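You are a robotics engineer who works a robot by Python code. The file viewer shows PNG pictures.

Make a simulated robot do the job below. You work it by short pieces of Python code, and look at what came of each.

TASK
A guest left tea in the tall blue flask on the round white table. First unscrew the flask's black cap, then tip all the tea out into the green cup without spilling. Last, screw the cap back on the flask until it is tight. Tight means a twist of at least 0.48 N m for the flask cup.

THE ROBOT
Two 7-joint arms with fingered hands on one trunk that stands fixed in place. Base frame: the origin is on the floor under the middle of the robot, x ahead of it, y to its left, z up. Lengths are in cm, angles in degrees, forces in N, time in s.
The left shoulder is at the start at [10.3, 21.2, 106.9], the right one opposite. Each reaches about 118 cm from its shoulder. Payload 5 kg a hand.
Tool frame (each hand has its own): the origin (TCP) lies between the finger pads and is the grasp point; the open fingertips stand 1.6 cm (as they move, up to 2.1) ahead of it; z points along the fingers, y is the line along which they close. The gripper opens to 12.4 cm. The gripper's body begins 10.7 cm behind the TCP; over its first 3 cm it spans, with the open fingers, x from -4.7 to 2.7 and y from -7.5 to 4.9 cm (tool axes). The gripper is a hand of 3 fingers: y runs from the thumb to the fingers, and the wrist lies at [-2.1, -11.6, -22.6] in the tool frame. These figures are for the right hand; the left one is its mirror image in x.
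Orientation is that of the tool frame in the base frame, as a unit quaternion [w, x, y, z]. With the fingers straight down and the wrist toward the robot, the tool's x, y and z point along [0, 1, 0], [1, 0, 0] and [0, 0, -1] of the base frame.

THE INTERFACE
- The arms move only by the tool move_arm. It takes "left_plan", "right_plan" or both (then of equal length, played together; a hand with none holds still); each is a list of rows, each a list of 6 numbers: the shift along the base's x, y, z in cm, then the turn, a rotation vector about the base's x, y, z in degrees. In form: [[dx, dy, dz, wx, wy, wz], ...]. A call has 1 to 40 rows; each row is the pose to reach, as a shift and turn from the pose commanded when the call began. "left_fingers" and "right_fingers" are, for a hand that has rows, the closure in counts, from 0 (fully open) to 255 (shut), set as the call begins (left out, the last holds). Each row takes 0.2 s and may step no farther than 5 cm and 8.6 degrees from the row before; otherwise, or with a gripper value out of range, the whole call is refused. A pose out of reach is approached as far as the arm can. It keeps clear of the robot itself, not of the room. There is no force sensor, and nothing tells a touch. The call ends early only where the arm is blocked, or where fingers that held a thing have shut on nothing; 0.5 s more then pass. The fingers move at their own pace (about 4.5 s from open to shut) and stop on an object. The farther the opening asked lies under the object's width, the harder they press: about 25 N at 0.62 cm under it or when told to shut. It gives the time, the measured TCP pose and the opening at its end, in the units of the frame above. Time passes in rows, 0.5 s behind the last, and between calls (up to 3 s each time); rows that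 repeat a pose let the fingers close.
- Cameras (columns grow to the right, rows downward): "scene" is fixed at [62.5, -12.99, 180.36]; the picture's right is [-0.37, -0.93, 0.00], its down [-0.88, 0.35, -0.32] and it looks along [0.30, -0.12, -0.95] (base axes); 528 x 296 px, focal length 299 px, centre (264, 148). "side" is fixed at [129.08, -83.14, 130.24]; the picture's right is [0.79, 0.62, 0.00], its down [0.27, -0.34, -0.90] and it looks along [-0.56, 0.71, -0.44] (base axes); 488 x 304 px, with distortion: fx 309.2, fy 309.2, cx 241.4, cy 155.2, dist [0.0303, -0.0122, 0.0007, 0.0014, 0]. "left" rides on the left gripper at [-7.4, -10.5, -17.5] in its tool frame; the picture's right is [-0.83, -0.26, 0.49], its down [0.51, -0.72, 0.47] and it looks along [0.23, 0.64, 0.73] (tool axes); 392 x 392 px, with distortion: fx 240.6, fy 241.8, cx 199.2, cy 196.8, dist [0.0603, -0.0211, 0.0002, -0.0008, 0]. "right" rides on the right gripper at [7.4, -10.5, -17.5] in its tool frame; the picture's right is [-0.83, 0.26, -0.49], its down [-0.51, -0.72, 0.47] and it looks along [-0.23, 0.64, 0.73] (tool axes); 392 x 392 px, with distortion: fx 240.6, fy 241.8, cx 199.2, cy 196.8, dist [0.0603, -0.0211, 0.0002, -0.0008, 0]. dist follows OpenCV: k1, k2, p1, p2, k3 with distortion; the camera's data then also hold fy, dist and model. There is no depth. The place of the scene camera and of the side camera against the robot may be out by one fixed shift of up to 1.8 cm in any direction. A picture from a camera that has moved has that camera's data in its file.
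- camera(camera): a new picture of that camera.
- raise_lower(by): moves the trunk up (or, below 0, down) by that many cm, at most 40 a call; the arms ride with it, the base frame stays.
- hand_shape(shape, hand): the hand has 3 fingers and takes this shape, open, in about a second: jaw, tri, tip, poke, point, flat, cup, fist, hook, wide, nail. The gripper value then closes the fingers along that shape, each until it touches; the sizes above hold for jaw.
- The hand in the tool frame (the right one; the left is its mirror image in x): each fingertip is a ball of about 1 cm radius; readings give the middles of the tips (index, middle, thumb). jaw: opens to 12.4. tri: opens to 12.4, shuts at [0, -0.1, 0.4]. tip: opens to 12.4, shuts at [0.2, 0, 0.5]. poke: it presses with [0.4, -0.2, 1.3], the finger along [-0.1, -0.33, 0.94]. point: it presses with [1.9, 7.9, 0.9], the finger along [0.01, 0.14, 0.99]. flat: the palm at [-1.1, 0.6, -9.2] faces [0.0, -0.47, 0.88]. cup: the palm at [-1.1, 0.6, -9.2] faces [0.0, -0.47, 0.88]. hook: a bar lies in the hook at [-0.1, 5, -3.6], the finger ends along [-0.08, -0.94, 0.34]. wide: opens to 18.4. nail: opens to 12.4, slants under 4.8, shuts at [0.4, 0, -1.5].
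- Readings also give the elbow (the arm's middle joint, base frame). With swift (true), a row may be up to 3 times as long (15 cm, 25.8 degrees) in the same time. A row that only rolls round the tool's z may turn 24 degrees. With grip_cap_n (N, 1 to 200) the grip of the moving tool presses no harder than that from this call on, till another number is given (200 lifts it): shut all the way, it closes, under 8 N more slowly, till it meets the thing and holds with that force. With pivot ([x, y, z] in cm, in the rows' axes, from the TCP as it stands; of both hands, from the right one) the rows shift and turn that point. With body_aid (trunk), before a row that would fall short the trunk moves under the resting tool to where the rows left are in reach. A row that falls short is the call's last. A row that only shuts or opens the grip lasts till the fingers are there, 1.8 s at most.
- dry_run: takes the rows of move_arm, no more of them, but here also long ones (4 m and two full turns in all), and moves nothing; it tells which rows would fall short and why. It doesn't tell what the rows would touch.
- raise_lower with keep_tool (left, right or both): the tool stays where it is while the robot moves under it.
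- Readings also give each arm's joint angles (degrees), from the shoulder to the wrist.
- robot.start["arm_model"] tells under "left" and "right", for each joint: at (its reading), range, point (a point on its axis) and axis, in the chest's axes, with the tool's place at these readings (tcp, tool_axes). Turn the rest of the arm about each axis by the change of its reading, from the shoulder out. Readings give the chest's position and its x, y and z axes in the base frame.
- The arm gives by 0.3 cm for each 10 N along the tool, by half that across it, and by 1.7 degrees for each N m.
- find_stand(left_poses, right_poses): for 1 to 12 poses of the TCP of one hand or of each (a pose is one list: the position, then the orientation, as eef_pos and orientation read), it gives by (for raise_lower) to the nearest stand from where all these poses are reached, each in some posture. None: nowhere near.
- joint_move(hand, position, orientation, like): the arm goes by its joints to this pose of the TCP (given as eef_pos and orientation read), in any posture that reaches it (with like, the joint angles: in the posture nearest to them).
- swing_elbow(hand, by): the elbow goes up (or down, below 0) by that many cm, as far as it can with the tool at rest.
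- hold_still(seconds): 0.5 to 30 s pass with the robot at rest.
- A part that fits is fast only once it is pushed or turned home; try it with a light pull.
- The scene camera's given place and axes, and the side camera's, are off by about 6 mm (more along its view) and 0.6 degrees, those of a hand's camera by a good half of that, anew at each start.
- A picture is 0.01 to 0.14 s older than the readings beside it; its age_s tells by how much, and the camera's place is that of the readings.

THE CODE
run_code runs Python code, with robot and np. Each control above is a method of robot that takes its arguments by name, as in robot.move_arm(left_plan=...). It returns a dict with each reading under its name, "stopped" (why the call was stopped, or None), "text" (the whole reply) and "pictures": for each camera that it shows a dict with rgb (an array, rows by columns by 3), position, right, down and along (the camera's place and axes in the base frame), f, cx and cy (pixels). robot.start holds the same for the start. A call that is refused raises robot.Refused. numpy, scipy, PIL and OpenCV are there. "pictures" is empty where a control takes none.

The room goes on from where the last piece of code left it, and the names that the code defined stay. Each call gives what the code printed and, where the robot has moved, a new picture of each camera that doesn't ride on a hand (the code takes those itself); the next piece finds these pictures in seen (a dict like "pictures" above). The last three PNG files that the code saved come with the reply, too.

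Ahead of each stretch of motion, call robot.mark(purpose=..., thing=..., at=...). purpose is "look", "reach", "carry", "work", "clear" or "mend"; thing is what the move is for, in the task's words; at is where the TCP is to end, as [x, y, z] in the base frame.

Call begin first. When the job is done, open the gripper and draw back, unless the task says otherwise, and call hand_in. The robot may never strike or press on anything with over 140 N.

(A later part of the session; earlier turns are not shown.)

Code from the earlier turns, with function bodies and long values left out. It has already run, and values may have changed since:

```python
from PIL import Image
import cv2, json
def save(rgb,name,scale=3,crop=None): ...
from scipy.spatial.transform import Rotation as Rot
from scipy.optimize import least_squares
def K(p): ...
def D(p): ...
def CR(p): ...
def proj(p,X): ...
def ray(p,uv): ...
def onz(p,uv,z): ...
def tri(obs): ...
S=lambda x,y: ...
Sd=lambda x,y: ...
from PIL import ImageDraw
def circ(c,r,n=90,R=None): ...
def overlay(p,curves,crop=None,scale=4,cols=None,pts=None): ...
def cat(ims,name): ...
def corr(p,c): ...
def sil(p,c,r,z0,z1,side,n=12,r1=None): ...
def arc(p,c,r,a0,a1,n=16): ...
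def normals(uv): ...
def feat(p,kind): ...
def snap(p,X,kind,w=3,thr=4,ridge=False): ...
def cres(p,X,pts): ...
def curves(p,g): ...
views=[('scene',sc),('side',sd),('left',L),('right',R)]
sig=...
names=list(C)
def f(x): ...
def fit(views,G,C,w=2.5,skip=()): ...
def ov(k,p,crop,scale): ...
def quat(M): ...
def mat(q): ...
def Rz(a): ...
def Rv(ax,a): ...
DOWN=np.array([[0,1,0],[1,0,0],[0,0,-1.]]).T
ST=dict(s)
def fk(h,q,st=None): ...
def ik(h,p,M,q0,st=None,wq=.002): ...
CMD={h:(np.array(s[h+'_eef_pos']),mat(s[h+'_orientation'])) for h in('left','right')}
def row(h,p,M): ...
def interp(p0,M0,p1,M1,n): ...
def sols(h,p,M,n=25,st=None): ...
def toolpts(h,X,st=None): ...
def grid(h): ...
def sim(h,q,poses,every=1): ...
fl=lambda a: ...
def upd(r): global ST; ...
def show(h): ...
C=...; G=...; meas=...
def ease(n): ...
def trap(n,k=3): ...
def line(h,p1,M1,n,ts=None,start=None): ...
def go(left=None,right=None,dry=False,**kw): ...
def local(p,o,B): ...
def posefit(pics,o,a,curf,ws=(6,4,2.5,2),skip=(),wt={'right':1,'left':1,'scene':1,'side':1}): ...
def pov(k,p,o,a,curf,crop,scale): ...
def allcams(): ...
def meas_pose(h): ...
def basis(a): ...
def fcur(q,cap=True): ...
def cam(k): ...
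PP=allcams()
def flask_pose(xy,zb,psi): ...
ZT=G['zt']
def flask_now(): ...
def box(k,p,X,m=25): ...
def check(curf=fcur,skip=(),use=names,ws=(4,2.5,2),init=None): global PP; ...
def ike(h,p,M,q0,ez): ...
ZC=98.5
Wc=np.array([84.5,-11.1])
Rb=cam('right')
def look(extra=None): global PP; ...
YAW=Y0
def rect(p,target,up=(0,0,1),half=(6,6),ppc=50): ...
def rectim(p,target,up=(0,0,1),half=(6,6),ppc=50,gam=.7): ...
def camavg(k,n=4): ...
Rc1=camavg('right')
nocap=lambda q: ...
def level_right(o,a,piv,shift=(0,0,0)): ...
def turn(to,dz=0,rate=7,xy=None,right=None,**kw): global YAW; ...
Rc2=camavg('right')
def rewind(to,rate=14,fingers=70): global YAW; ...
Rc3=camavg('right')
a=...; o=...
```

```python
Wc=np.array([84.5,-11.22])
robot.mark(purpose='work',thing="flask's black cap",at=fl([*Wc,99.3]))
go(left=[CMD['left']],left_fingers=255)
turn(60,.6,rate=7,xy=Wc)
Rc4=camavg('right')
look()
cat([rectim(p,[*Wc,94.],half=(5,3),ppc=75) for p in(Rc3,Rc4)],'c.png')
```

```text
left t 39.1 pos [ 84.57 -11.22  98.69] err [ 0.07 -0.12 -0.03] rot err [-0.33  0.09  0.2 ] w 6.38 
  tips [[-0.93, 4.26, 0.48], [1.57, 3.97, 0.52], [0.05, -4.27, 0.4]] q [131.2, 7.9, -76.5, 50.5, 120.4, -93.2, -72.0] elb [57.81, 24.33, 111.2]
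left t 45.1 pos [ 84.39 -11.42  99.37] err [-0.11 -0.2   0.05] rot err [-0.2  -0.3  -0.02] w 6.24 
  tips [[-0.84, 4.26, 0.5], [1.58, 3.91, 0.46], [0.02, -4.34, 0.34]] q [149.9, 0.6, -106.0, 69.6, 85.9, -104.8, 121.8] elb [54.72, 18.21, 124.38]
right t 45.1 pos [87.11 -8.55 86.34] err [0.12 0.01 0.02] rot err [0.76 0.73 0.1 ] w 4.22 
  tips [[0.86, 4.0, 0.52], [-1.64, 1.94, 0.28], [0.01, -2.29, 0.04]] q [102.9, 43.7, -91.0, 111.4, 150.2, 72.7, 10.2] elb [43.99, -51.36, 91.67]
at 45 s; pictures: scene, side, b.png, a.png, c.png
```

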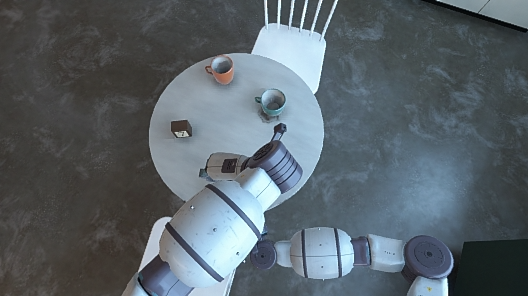

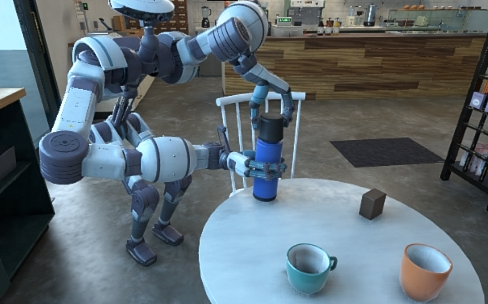

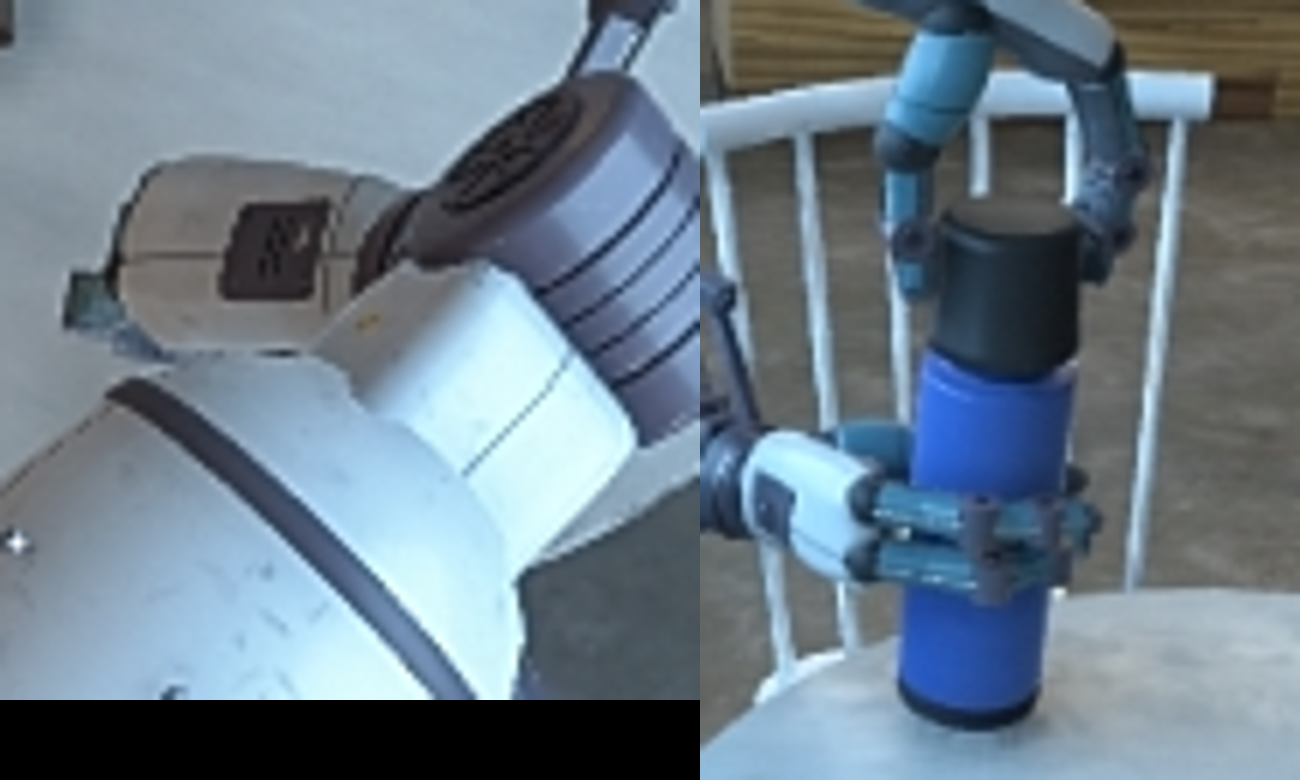

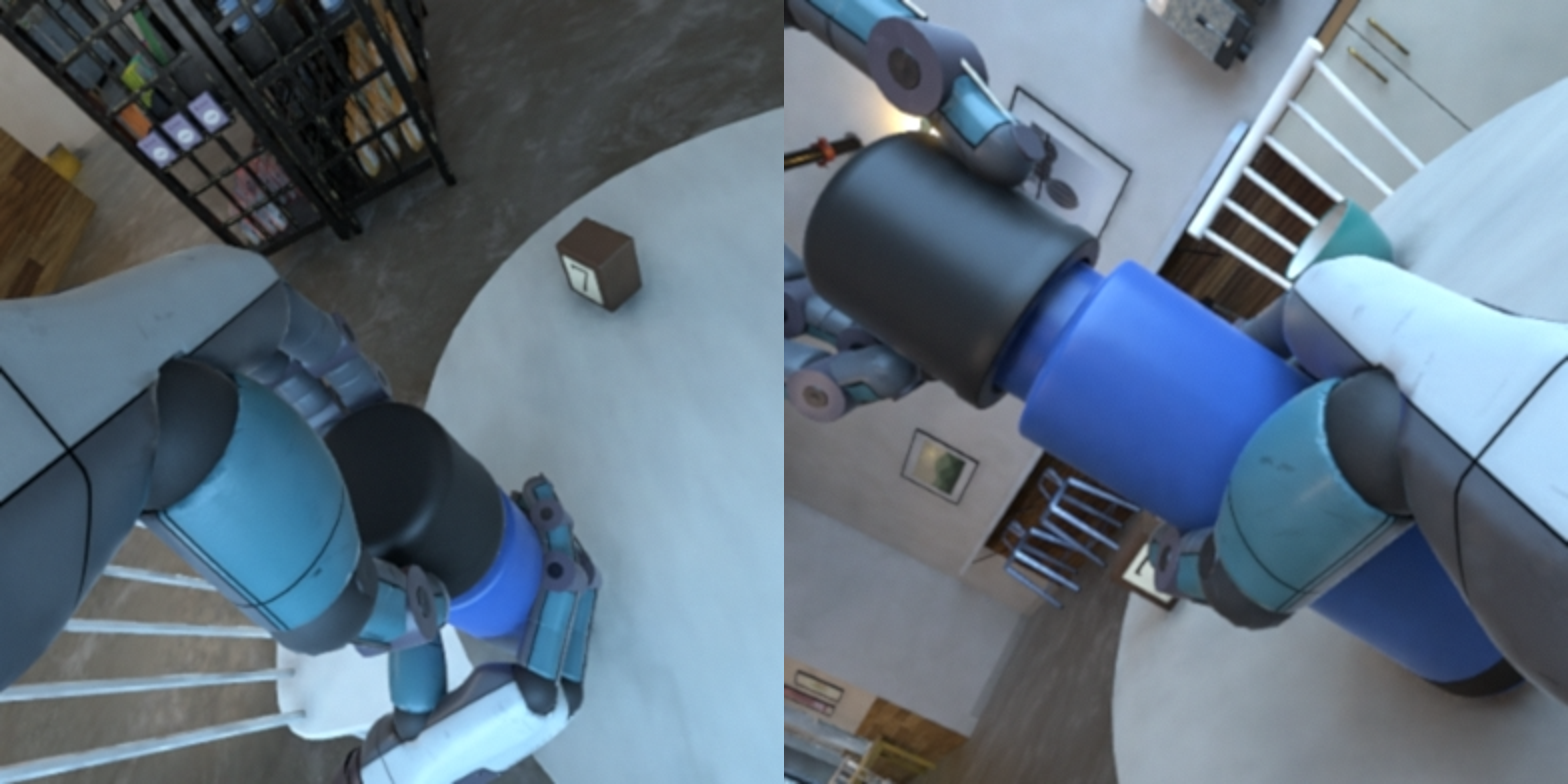

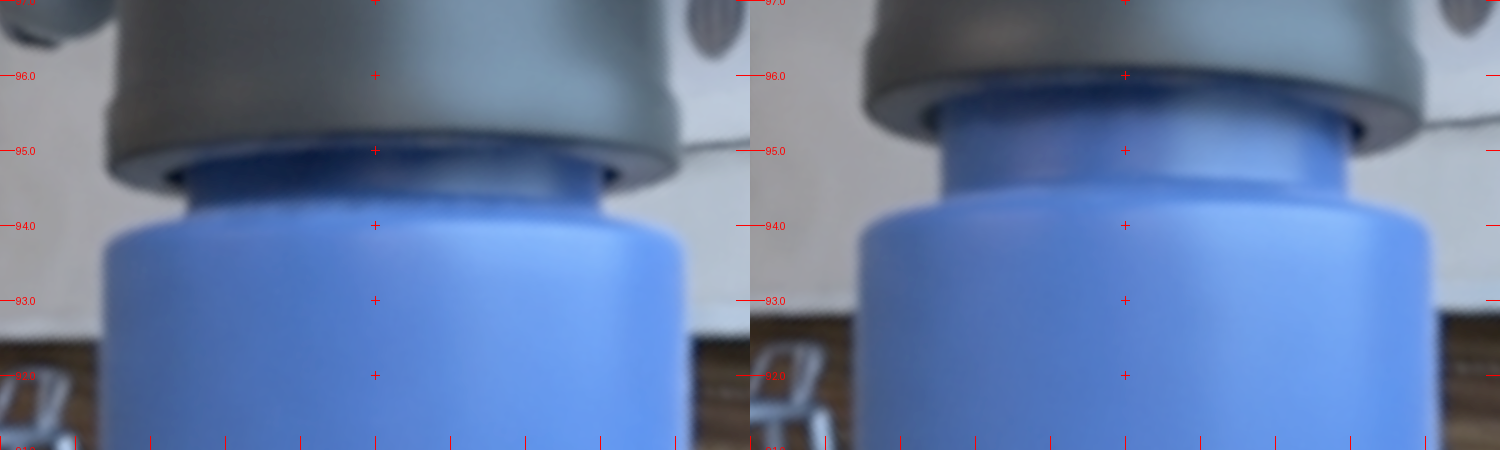

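```python
pl,Ml=CMD['left']; PL_OFF=pl.copy(); PR_W=CMD['right']
zs=[.4,1.1,2,3,4,5,6,7,8,9,9.8,10.4,10.8,11,11,11]
side=[0]*8+list(trap(8))
ps=[(pl+np.array([-4*t,10*t,z]),Ml) for z,t in zip(zs,side)]
go(left=ps,dry=True)
robot.mark(purpose='carry',thing="flask's black cap",at=fl(ps[-1][0]))
go(left=ps);show('right')
Rc5=camavg('right')
o,a=check(nocap,skip={('scene','sl')},init=(np.array([84.3,-11.3,74.2]),np.array([0.01,0,1.])))
cat([rectim(p,o+22*a,a,half=(5,5),ppc=75) for p in(Rc5,)],'c.png')
```

```text
every row is in reach
left fingertips at the last pose, as now bent (base frame): [[83.4, 2.0, 109.8], [81.1, 3.0, 109.8], [78.3, -5.0, 109.9]]
left t 48.8 pos [ 80.56  -1.21 110.23] err [ 0.06  0.01 -0.09] rot err [ 0.14  0.08 -0.16] w 6.26 
  tips [[-0.84, 4.26, 0.5], [1.58, 3.91, 0.46], [-0.06, -4.4, 0.41]] q [157.9, 12.9, -102.3, 81.0, 88.4, -110.5, 118.6] elb [51.28, 28.66, 130.58]
right t 48.8 pos [86.94 -8.52 86.35] err [-0.05  0.04  0.03] rot err [-0.14  0.1  -0.16] w 4.2 
  tips [[0.86, 4.0, 0.52], [-1.53, 1.78, 0.13], [-0.17, -2.39, 0.09]] q [102.8, 43.6, -91.3, 111.3, 149.4, 73.2, 9.7] elb [43.88, -51.34, 91.7]
{'scsr': (8, 0.7), 'sisl': (12, 0.9), 'sisr': (12, 1.3), 'sisl2': (11, -0.2), 'sisr2': (12, 0.0), 'sibase': (16, -0.1), 'lesl': (2, 2.1), 'lesl2': (12, -0.1), 'lesr2': (12, -1.2), 'lebase': (16, -0.1), 'risl': (12, -0.2), 'risr': (12, 0.9), 'risl2': (9, 0.4), 'ribase': (6, 0.2)}
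base [ 84.34 -11.65  74.28] axis [-0.33  1.08 57.29] top [ 84.2  -11.2   98.28] | tool [-11.96   0.2   -4.36] [57.16  3.14  2.42] [-0.39  0.83 -3.87]
at 49 s; pictures: scene, side, a.png, b.png, c.png
```

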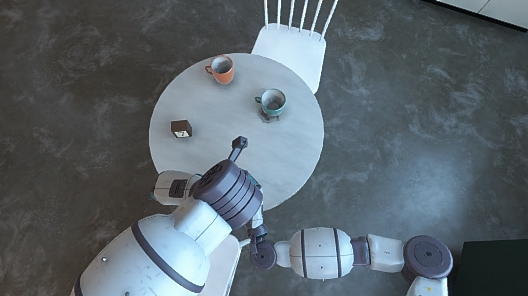

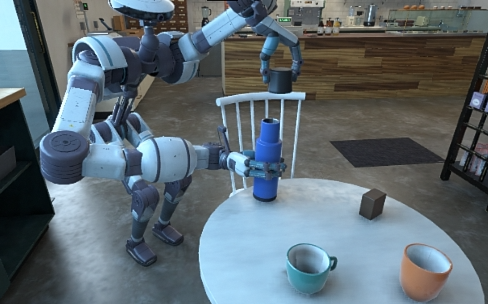

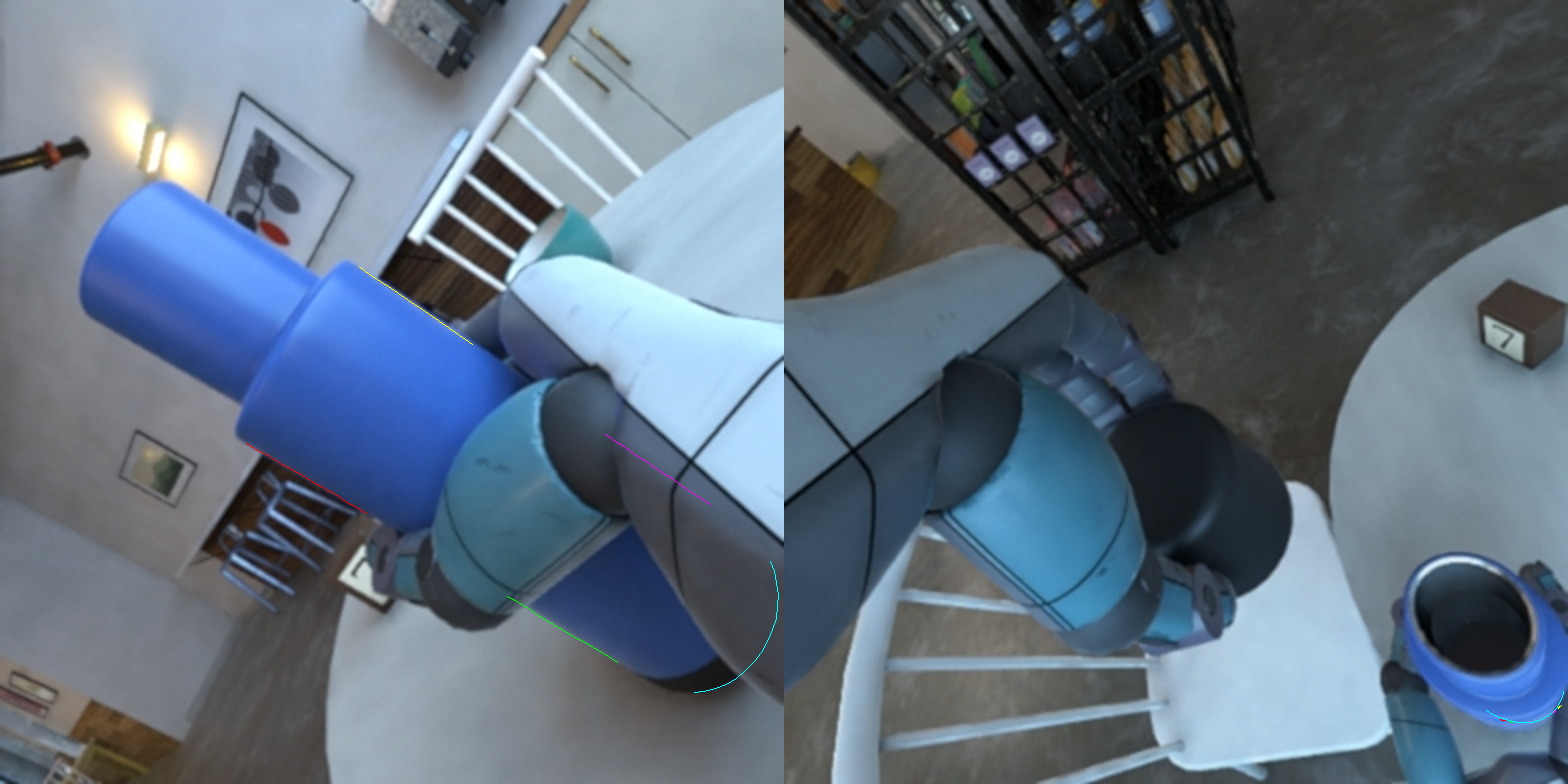

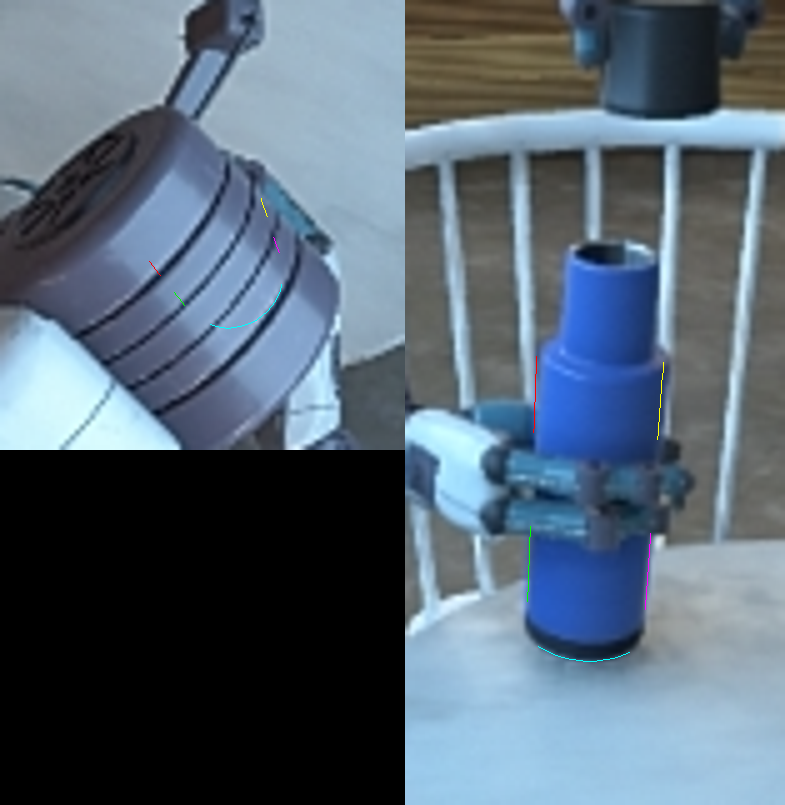

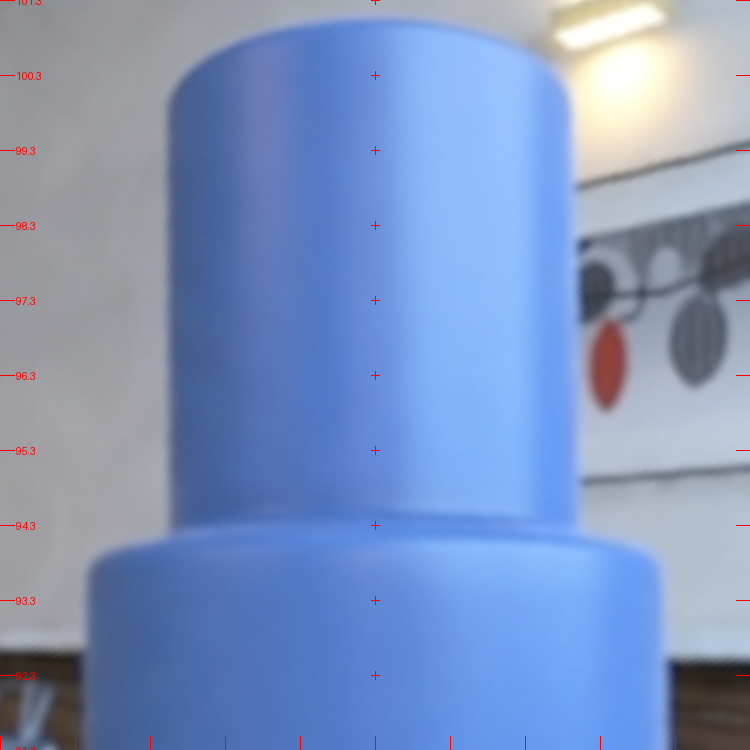

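```python
HN=25.45;RN=2.67
def ocur(q):
    c=[0,0];d={}
    if q['name']!='left' and q['name']!='scene':
        d={'sl':(sil(q,c,3.78,14.5,18.8,1),'blue'),'sr':(sil(q,c,3.78,14.5,18.8,-1),'blue'),'sl2':(sil(q,c,3.78,2,7.5,1),'blue'),'sr2':(sil(q,c,3.78,2,7.5,-1),'blue'),
       'base':(arc(q,c+[.15],3.71,-50,50),'gray'),'nl':(sil(q,c,RN,21.5,25,1),'blue'),'nr':(sil(q,c,RN,21.5,25,-1),'blue')}
    if q['name']=='right': d['lip']=(arc(q,c+[HN],RN-.03,-70,70),'blue')
    elif q['name']=='side': d['lip']=(arc(q,c+[HN],RN-.1,-60,60),'blue')
    else: d['lip']=(arc(q,c+[HN],RN,120,240),'blue')
    return d
o,a=check(ocur,use=['side','right','left'],init=(o,a))
PPopen=dict(PP);STopen=dict(ST)
Lc=camavg('left',8)
im=Lc['rgb'][265:375,295:392]; save(255*np.clip(im/120,0,1)**.8,'c.png',8)
```

```text
{'sisl': (12, 0.6), 'sisr': (12, 0.7), 'sisl2': (11, -0.2), 'sisr2': (12, 0.0), 'sibase': (16, -0.1), 'sinl': (12, 0.8), 'sinr': (12, 0.5), 'silip': (16, -0.5), 'risl': (12, 0.0), 'risr': (12, 0.5), 'risl2': (10, 0.7), 'ribase': (5, 0.1), 'rinl': (12, -0.7), 'rinr': (12, -0.1), 'rilip': (16, -1.3), 'lelip': (16, 1.4)}
base [ 84.34 -11.65  74.28] axis [-0.33  1.08 57.29] top [ 84.2  -11.2   98.28] | tool [-11.96   0.2   -4.36] [57.16  3.14  2.42] [-0.39  0.83 -3.87]
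at 49 s; pictures: a.png, b.png, c.png
```

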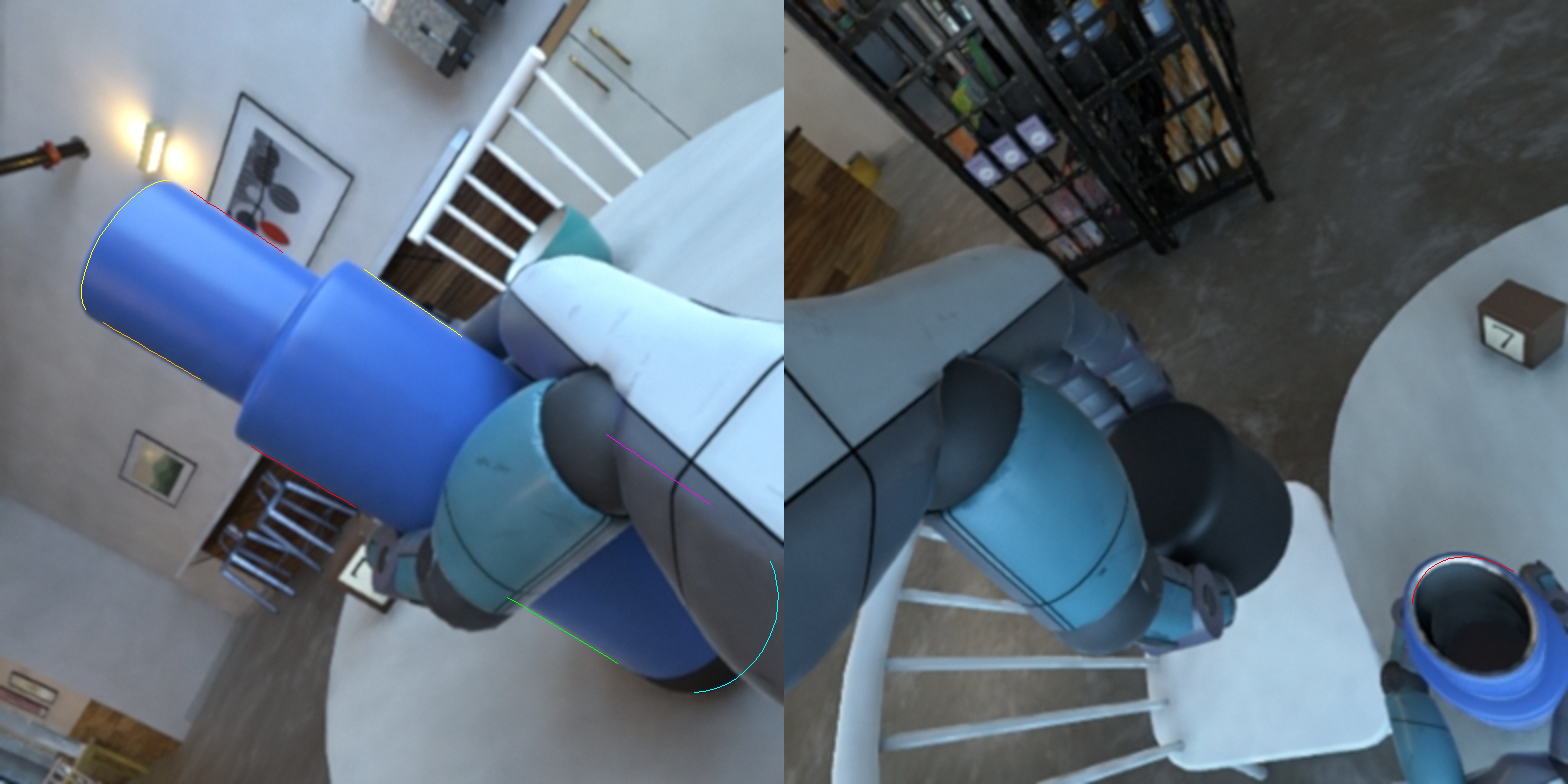

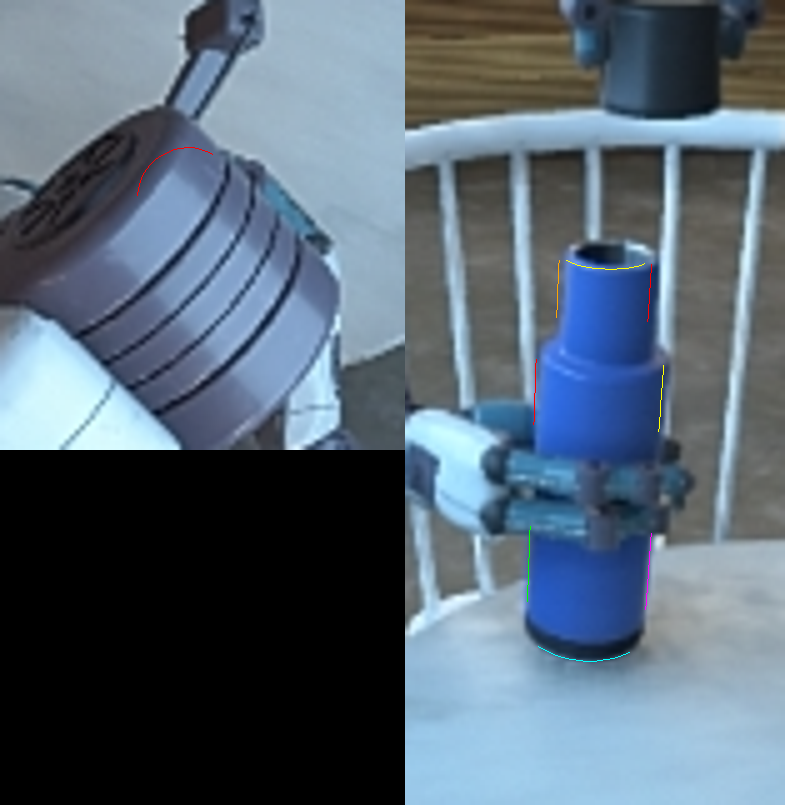

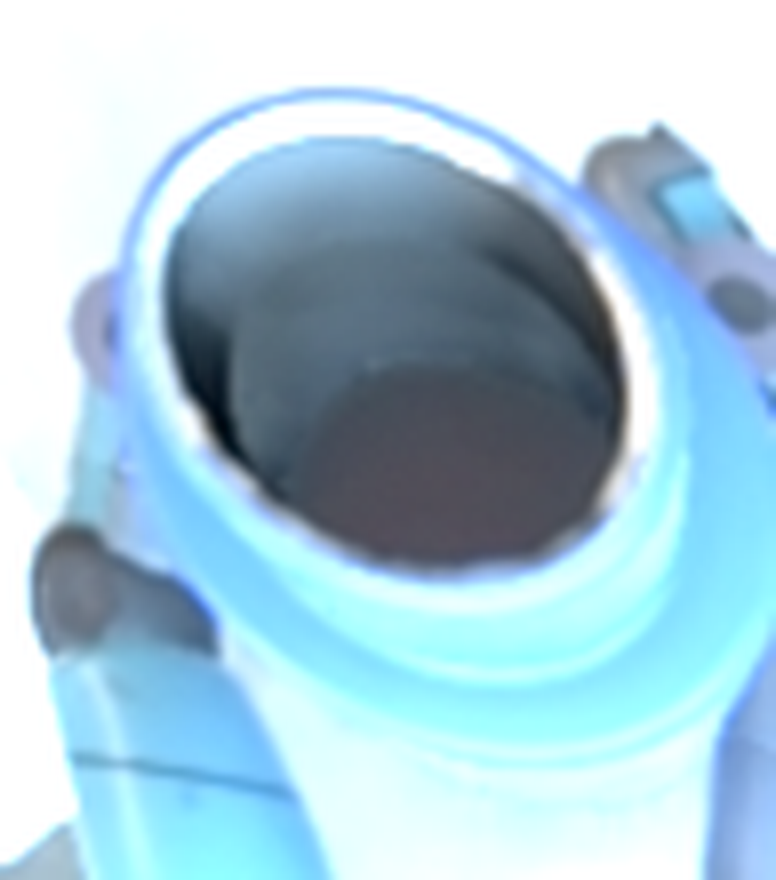

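```python
def rob(e,s=.5): e=e/s; return e/(1+(e/1.5)**2)**.35
def posefit(pics,o,a,curf,ws=(6,4,2.5,2),skip=(),wt={'right':.7,'left':.7,'scene':1,'side':1}):
    B0=basis(a); x=np.r_[o,0,0]
    def oB(x): return x[:3],basis(B0@np.r_[x[3:]/57.3,1])
    cp={k:corr(p,C[k]) for k,p in pics.items()}
    for w in ws:
        ms={}
        for k,p in cp.items():
            q=local(p,*oB(x)); ww=w*(1.5 if np.linalg.norm(q['position'][:2])<25 and k in('left','right') else .9)
            ms[k]={n:snap(q,X,kind,ww,thr=5) for n,(X,kind) in curf(q).items() if (k,n) not in skip}
        def f(x,raw=False):
            r={}
            for k,p in cp.items():
                q=local(p,*oB(x)); cv=curf(q)
                for n,pts in ms[k].items(): r[k,n]=np.nan_to_num(cres(q,cv[n][0],pts))*(1 if raw else wt[k])
            return r if raw else rob(np.concatenate(list(r.values())))
        x=least_squares(f,x,method='lm').x
    res=f(x,True); print({k[0][:2]+k[1]:(len(v),round(float(np.median(v)),1)) for k,v in res.items() if len(v)})
    global LASTMS; LASTMS=ms
    o,B=oB(x); return o,B[:,2]
o,a=posefit({k:PPopen[k] for k in('side','right','left')},o,a,ocur,ws=(4,2.5,2),skip={('right','sr2')});print(o,a*57.3)
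msopen=LASTMS
gk=list(G)
def fj(x):
    global HN,RN
    cc={k:x[6*i:6*i+6] for i,k in enumerate(names)}; g=dict(zip(gk,x[24:24+len(gk)])); r=[cc[k]/sig[k] for k in names]
    for (k,p),m in zip(views,meas):
        q=corr(p,cc[k]); cv=curves(q,g)
        for n,pts in m.items(): r.append(.5*rob(cres(q,cv[n][0],pts)))
    y=x[24+len(gk):]; HN,RN=y[5:7]
    for k in msopen:
        q=local(corr(PPopen[k],cc[k]),y[:3],basis(np.r_[y[3:5]/57.3,1])); cv=ocur(q)
        for n,pts in msopen[k].items(): r.append(.5*rob(cres(q,cv[n][0],pts)))
    return np.concatenate(r)
r=least_squares(fj,np.r_[np.concatenate([C[k] for k in names]),[G[k] for k in gk],o,a[:2]*57.3,HN,RN],method='lm');x=r.x;fj(x)
C2={k:x[6*i:6*i+6] for i,k in enumerate(names)};G2=dict(zip(gk,x[24:24+len(gk)]));y=x[24+len(gk):]
print({k:round(float(v),2) for k,v in G2.items()},C2,y)
q=local(corr(Lc,C2['left']),y[:3],basis(np.r_[y[3:5]/57.3,1]))
for uv in[(295+430/8,265+365/8),(295+320/8,265+420/8),(295+560/8,265+400/8)]:
    print([(z,round(float(np.linalg.norm(onz(q,uv,z)[:2])),2)) for z in(4,6,8,10,12,14)])
print('shoulder',[(z,round(float(np.linalg.norm(onz(q,(295+330/8,265+245/8),z)[:2])),2)) for z in(17,18,19,20,21)],'inner',np.linalg.norm(onz(q,(295+330/8,265+138/8),HN)[:2]))
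```

```text
{'sisl': (12, 0.4), 'sisr': (12, 0.7), 'sisl2': (11, 0.1), 'sisr2': (12, 0.1), 'sibase': (16, 0.3), 'sinl': (12, 0.4), 'sinr': (11, 0.6), 'silip': (16, -0.2), 'risl': (12, -0.2), 'risr': (12, 1.4), 'risl2': (9, 0.1), 'ribase': (5, 1.8), 'rinl': (12, -0.3), 'rinr': (12, 1.3), 'rilip': (16, -0.1), 'lelip': (15, 0.2)}
[ 84.22 -11.71  74.48] [ 0.65  1.34 57.28]
{'fx': 103.41, 'fy': -13.2, 'fr': 3.76, 'zt': 74.21, 'zc': 93.95, 'rc': 3.5, 'ztop': 100.53, 'rt': 3.2, 'cx': 110.58, 'cy': -34.89, 'cz': 81.53, 'cr': 4.37, 'tx': 108.84, 'ty': -19.04, 'tr': 33.11} {'scene': array([-0.89,  0.04,  1.48, -0.06,  0.12, -0.47]), 'side': array([ 0.61,  0.95, -0.07, -0.33, -0.43,  0.34]), 'left': array([ 0.02,  0.03,  0.19, -0.18,  0.23,  0.09]), 'right': array([-0.01, -0.2 , -0.08, -0.1 , -0.02,  0.37])} [ 84.22 -11.7   74.31   0.76   1.26  25.61   2.72]
[(4, 2.96), (6, 2.65), (8, 2.34), (10, 2.03), (12, 1.72), (14, 1.41)]
[(4, 3.37), (6, 3.11), (8, 2.85), (10, 2.61), (12, 2.37), (14, 2.16)]
[(4, 2.68), (6, 2.43), (8, 2.18), (10, 1.95), (12, 1.72), (14, 1.52)]
shoulder [(17, 2.82), (18, 2.62), (19, 2.42), (20, 2.22), (21, 2.02)] inner 2.082983452728738
at 49 s; pictures: none, as the robot has not moved
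```

```python
C,G=C2,G2
o,a=y[:3],basis(np.r_[y[3:5]/57.3,1])[:,2]
pm,Mm=meas_pose('right'); ot,at=(o-pm)@Mm,a@Mm; print(ot,at*57.3)
CUP=np.array([G['cx'],G['cy'],G['cz']])
AZ=78; U=np.array([np.cos(np.radians(AZ)),np.sin(np.radians(AZ)),0]); AX=np.cross([0,0,1],U)
def pour_pose(th,zl,back=1.5):
    _,M0=flask_pose([0,0],0,AZ-90+38)
    lip=M0@(ot+HN*at)+RN*U; Rt=Rv(AX,th)
    return np.array([*CUP[:2],zl])-back*U-Rt@lip,Rt@M0
ZL=lambda th:float(np.interp(th,[70,75,80,85,90,130],[87.6,86.2,84.9,84.0,83.6,83.6]))
def body_pts(p,M):
    B=basis(M@at);o=p+M@ot
    P=[circ(o+h*B[:,2],r,24,B) for h,r in[(0,3.8),(4,3.8),(8,3.8),(12,3.8),(16,3.8),(19.7,3.8),(22,2.7),(HN,2.7)]]
    H=np.array([[x,y,z] for x in(-3.7,3.1) for y,z in[(-7,-16),(-6.8,-6),(-4,1.5),(5.5,1.5),(7.5,-5),(5,-11)]]+[[-2.1+dx,-11.6+dy,-22.6+dz] for dx,dy,dz in[(6.5,0,0),(-6.5,0,0),(0,-5,3.5),(0,5,-3.5),(5,-4,3),(-5,-4,3)]])
    return np.vstack(P+[p+H@M.T])
def clear(p,M):
    P=body_pts(p,M); dr=np.maximum(np.linalg.norm(P[:,:2]-CUP[:2],axis=1)-4.5,0); dz=np.maximum(P[:,2]-CUP[2],0)
    return round(float(np.hypot(dr,dz).min()),1),round(float(P[:,2].min()-ZT),1)
def bez(Pts,t):
    Pts=[np.array(p,float) for p in Pts]
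    while len(Pts)>1: Pts=[a*(1-t)+b*t for a,b in zip(Pts[:-1],Pts[1:])]
    return Pts[0]
p0,M0=CMD['right']; p1,M1=pour_pose(72,ZL(72)); rv=Rot.from_matrix(M1@M0.T).as_rotvec()
way=[]
for t in trap(36,6):
    w=np.clip((t-.12)/.88,0,1); w=w*w*(2-w)
    way.append((bez([p0,p0+[0,0,14],[93,-48,95],p1+[-5,-1,4],p1],t),Rot.from_rotvec(rv*w).as_matrix()@M0))
for p,M in way[::3]+way[-1:]: print(p,round(np.degrees(np.arccos((M@at)[2]))),clear(p,M))
pp=[pour_pose(t,ZL(t)) for t in range(75,131,5)]
print([clear(*q) for q in pp])
go(right=way[::2]+pp,dry=True)
sim('right',np.array(ST['right_joint angles']),way+pp,5)
```

```text
[-11.93   0.18  -4.49] [57.08  3.61  3.42]
[86.99 -8.56 86.58] 1 (24.4, 0.2)
[87.07 -9.06 88.73] 1 (24.3, 2.4)
[ 87.62 -12.07  91.87] 1 (22.9, 5.5)
[ 88.91 -17.88  93.87] 3 (19.4, 7.5)
[ 90.83 -24.87  94.4 ] 9 (15.1, 8.1)
[ 93.29 -31.96  93.78] 16 (12.5, 7.8)
[ 96.17 -38.33  92.34] 25 (12.2, 6.9)
[ 99.33 -43.42  90.36] 35 (10.3, 5.9)
[102.57 -46.94  88.1 ] 46 (8.8, 5.0)
[105.7  -48.86  85.81] 57 (6.6, 4.4)
[108.34 -49.42  83.82] 66 (5.7, 4.0)
[109.67 -49.34  82.79] 71 (3.9, 3.5)
[109.96 -49.29  82.55] 72 (3.5, 3.3)
[(3.2, 3.3), (2.8, 3.4), (2.3, 3.9), (2.1, 4.9), (2.1, 5.9), (2.1, 6.8), (2.1, 7.8), (2.1, 8.8), (2.1, 9.4), (2.1, 9.4), (2.1, 9.4), (2.1, 9.4)]
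right hand would fall short: row 30 (row 30: joint 3, 5 at its end (1 is at the shoulder); short by 0.7 cm and 3.0 degrees; another posture of the arm reaches the last pose; with body_aid the robot looks for a place from which the rows are in reach)
right fingertips at the last pose, as now bent (base frame): [[113.7, -45.1, 93.5], [111.7, -47.6, 93.9], [108.8, -48.3, 90.7]]
[86.99 -8.56 86.58] [103.  44. -91. 111. 149.  73.  10.] 0.0 elb [ 44. -52.  92.] wr [ 62. -12.  83.]
[ 87.35 -10.63  90.82] [106.  47. -90. 114. 153.  71.   8.] 0.0 elb [ 43. -53.  94.] wr [ 62. -14.  87.]
[ 89.48 -20.13  94.19] [110.  56. -89. 113. 157.  61.   6.] 0.0 elb [ 39. -59.  98.] wr [ 65. -24.  91.]
[ 93.29 -31.96  93.78] [113.  63. -91. 105. 155.  47.   2.] 0.0 elb [ 34. -62. 101.] wr [ 68. -36.  92.]
[ 98.26 -41.89  91.06] [116.  64. -94.  92. 151.  36.  -5.] 0.0 elb [ 34. -63. 102.] wr [ 73. -45.  91.]
[103.64 -47.75  87.33] [117.  59. -97.  78. 144.  30. -13.] 0.0 elb [ 37. -60. 102.] wr [ 78. -50.  89.]
[108.34 -49.42  83.82] [ 118.   52. -101.   66.  140.   28.  -21.] 0.0 elb [ 42. -57. 101.] wr [ 83. -50.  87.]
[109.96 -49.29  82.55] [ 118.   49. -103.   62.  140.   28.  -25.] 0.0 elb [ 43. -55. 101.] wr [ 85. -50.  86.]
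[109.81 -50.01  84.43] [ 127.   49. -115.   65.  149.   29.  -49.] 0.0 elb [ 44. -55. 105.] wr [ 85. -49.  90.]
[110.14 -48.43  90.04] [ 146.   40. -143.   69.  163.   33.  -66.] 0.08 elb [ 47. -51. 117.] wr [ 86. -45.  96.]
[110.41 -47.16  92.  ] [ 148.   38. -146.   70.  163.   34.  -73.] 1.23 elb [ 47. -49. 118.] wr [ 86. -43.  98.]
at 49 s; pictures: scene, side
```

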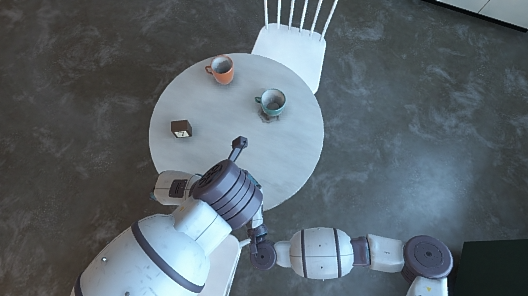

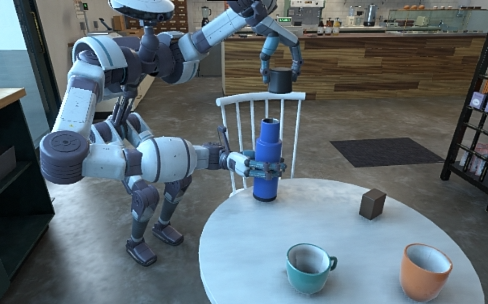

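```python
AZ=85; U=np.array([np.cos(np.radians(AZ)),np.sin(np.radians(AZ)),0]); AX=np.cross([0,0,1],U)
p0,M0=CMD['right']; p1,M1=pour_pose(72,ZL(72)); rv=Rot.from_matrix(M1@M0.T).as_rotvec()
way=[]
for t in trap(34,6):
    w=np.clip((t-.12)/.88,0,1); w=w*w*(2-w)
    way.append((bez([p0,p0+[0,0,14],[94,-48,95],p1+[-5,-1,4],p1],t),Rot.from_rotvec(rv*w).as_matrix()@M0))
print(np.min([clear(*q) for q in way[8:]],0))
pp=[pour_pose(t,ZL(t)) for t in range(75,136,5)]
txt=robot.dry_run(right_plan=[row('right',*q) for q in way[::2]+pp])['text'];print(txt)
assert 'every row' in txt
robot.mark(purpose='carry',thing='tall blue flask',at=fl(p1))
go(right=way);show('left')
def ocur2(q):
    d=ocur({**q,'name':'side' if q['name']=='scene' else q['name']})
    if q['name']!='right': d.pop('base'); d['lip']=(arc(q,[0,0,HN],RN-.03,-60,60),'blue')
    return d
o,a=check(ocur2,use=['side','right','scene'],ws=(5,4,2.5,2))
print('lip',o+HN*a+RN*np.cross(AX,a),'tilt',np.degrees(np.arccos(a[2])),'want',CUP-1.5*U)
```

```text
[3.5 3.3]
every row is in reach
right fingertips at the last pose, as now bent (base frame): [[115.0, -43.8, 94.1], [113.4, -46.5, 94.8], [110.5, -47.7, 91.7]]
right t 56.0 pos [111.81 -49.13  82.49] err [ 0.09  0.12 -0.06] rot err [-0.1   0.19 -0.06] w 4.2 
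  tips [[0.86, 4.0, 0.52], [-1.53, 1.78, 0.13], [-0.03, -2.4, 0.1]] q [114.1, 47.2, -95.6, 53.8, 112.9, 19.0, -2.9] elb [44.34, -53.9, 98.69]
left t 56.0 pos [ 80.59  -1.23 110.21] err [ 0.09 -0.01 -0.11] rot err [ 0.14  0.08 -0.16] w 6.25 
  tips [[-0.84, 4.26, 0.5], [1.58, 3.91, 0.46], [0.06, -4.41, 0.36]] q [157.8, 12.9, -102.3, 81.0, 88.4, -110.5, 118.6] elb [51.34, 28.36, 130.58]
{'sisl': (10, 1.4), 'sisl2': (5, 1.4), 'sinl': (12, 1.5), 'silip': (15, 1.0), 'risl': (10, -0.7), 'risr': (12, 0.6), 'risl2': (10, -0.1), 'ribase': (6, -0.0), 'rinl': (12, -0.5), 'rinr': (12, 0.4), 'rilip': (16, -0.0), 'scsl': (12, 0.0), 'scsr': (12, -0.4), 'scnl': (12, 0.3), 'scnr': (12, -0.2), 'sclip': (16, -0.7)}
base [108.26 -61.37  81.54] axis [ 4.31 54.2  18.07] top [110.07 -38.66  89.11] | tool [-11.97   0.04  -4.46] [57.12  3.67  2.68] [-0.41  0.78 -3.92]
Traceback (most recent call last):
  File "code32", line 18, in <module>
    o,a=check(ocur2,use=['side','right','scene'],ws=(5,4,2.5,2))
        ~~~~~^^^^^^^^^^^^^^^^^^^^^^^^^^^^^^^^^^^^^^^^^^^^^^^^^^^
  File "code18", line 8, in check
    cat([pov(k,PP[k],o,a,curf,None,2) for k in('right','left')],'a.png')
         ~~~^^^^^^^^^^^^^^^^^^^^^^^^^
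  File "code15", line 32, in pov
    q=local(corr(p,C[k]),o,basis(a)); return overlay(q,[v[0] for v in curf(q).values()],crop,scale)
                                                                      ~~~~^^^
  File "code32", line 16, in ocur2
    if q['name']!='right': d.pop('base'); d['lip']=(arc(q,[0,0,HN],RN-.03,-60,60),'blue')
                           ~~~~~^^^^^^^^
KeyError: 'base'
at 56 s; pictures: scene, side
```

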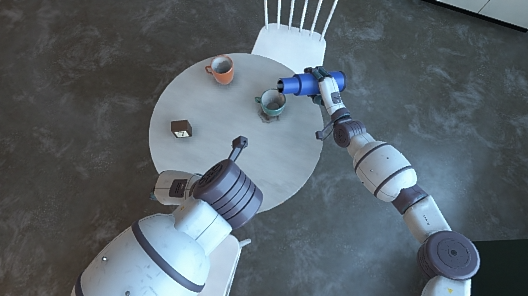

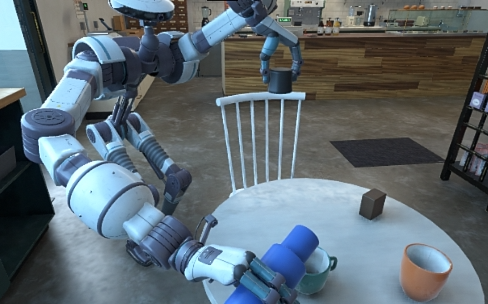

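```python
def ocur2(q):
    d=ocur({**q,'name':'side' if q['name']!='right' else 'right'})
    if q['name']!='right': d.pop('base'); d['lip']=(arc(q,[0,0,HN],RN-.03,-60,60),'blue')
    return d
def pourlook(lines=True):
    global PP
    PP=allcams(); o,a=flask_now(); lip=o+HN*a+RN*np.cross(AX,a); print('lip',lip,'tilt',np.degrees(np.arccos(a[2])))
    cv=[circ(CUP,4.37),circ(o+HN*a,RN,40,basis(a)),np.array([lip,[*lip[:2],CUP[2]]]),CUP] if lines else []
    q={k:corr(PP[k],C[k]) for k in PP}
    cat([overlay(q['scene'],cv,(245,62,320,132),10),overlay(q['side'],cv,(255,205,350,304),7)],'b.png')
    cat([overlay(q['right'],cv,None,2.5)],'a.png')
pourlook()
```

```text
lip [110.57 -36.25  86.96] tilt 72.11859088541357
at 56 s; pictures: b.png, a.png
```

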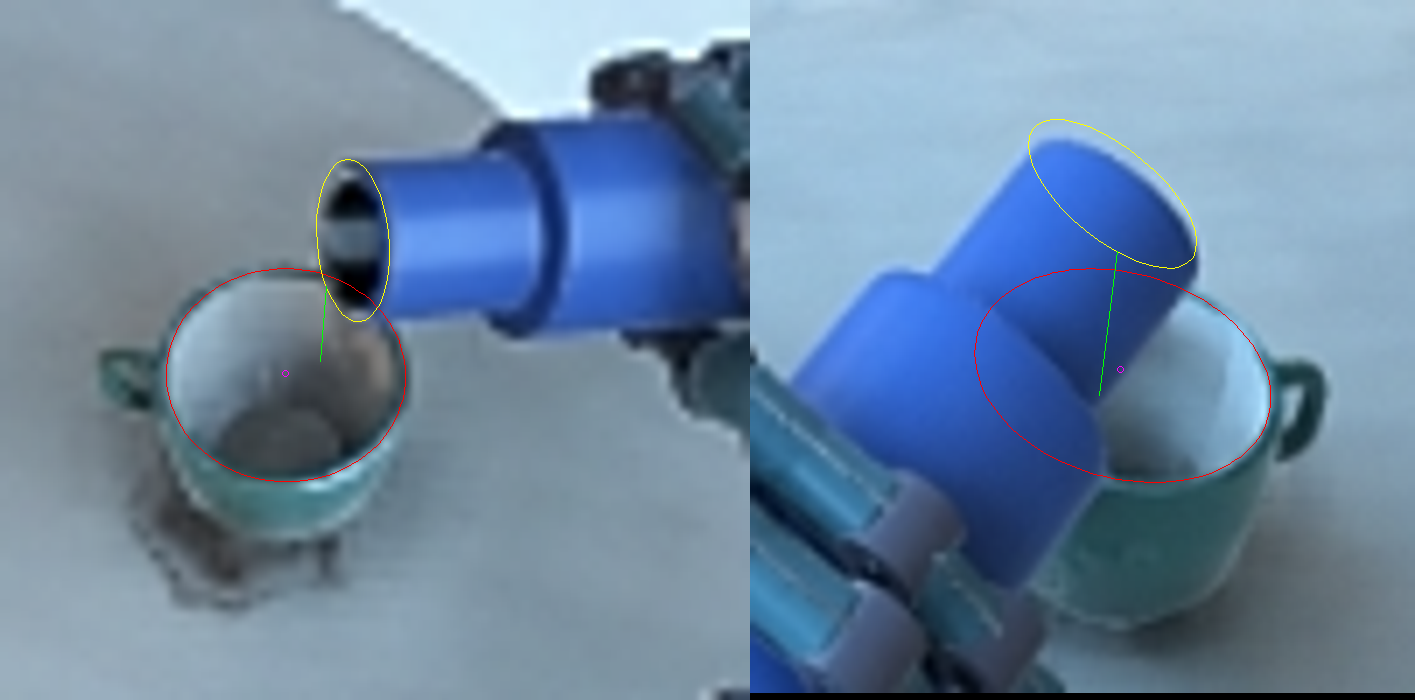

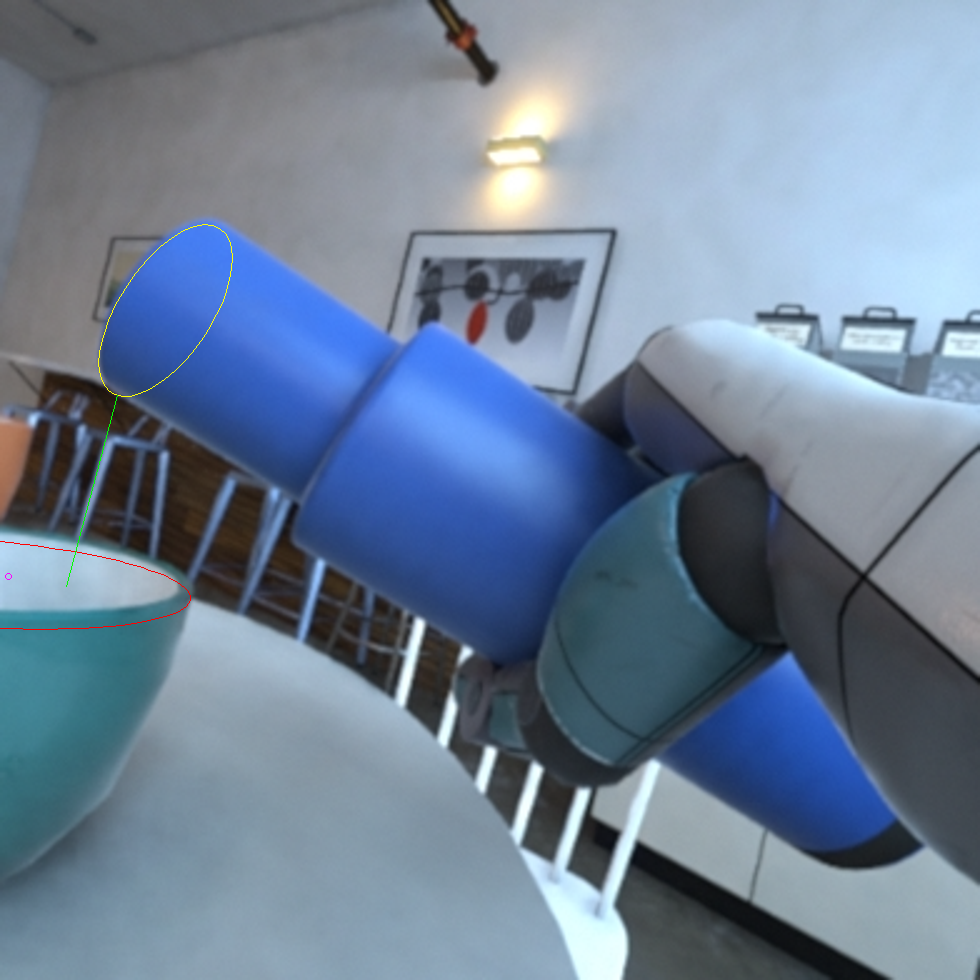

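```python
ths=list(np.r_[72.4,np.arange(73.2,81,1.0),np.arange(81,88.1,.5)])
robot.mark(purpose='work',thing='tea into the green cup',at=fl(pour_pose(88,ZL(88))[0]))
go(right=[pour_pose(t,ZL(t)) for t in ths])
pourlook(False)
```

```text
right t 61.3 pos [111.58 -50.08  82.89] err [-0.08 -0.09 -0.06] rot err [-0.13  0.06 -0.18] w 4.17 
  tips [[0.93, 3.99, 0.47], [-1.47, 1.91, 0.28], [-0.03, -2.4, 0.1]] q [118.5, 47.7, -101.9, 55.5, 120.2, 19.0, -22.0] elb [44.68, -53.94, 101.26]
lip [110.42 -36.46  83.67] tilt 88.13692153158988
at 62 s; pictures: scene, side, b.png, a.png
```

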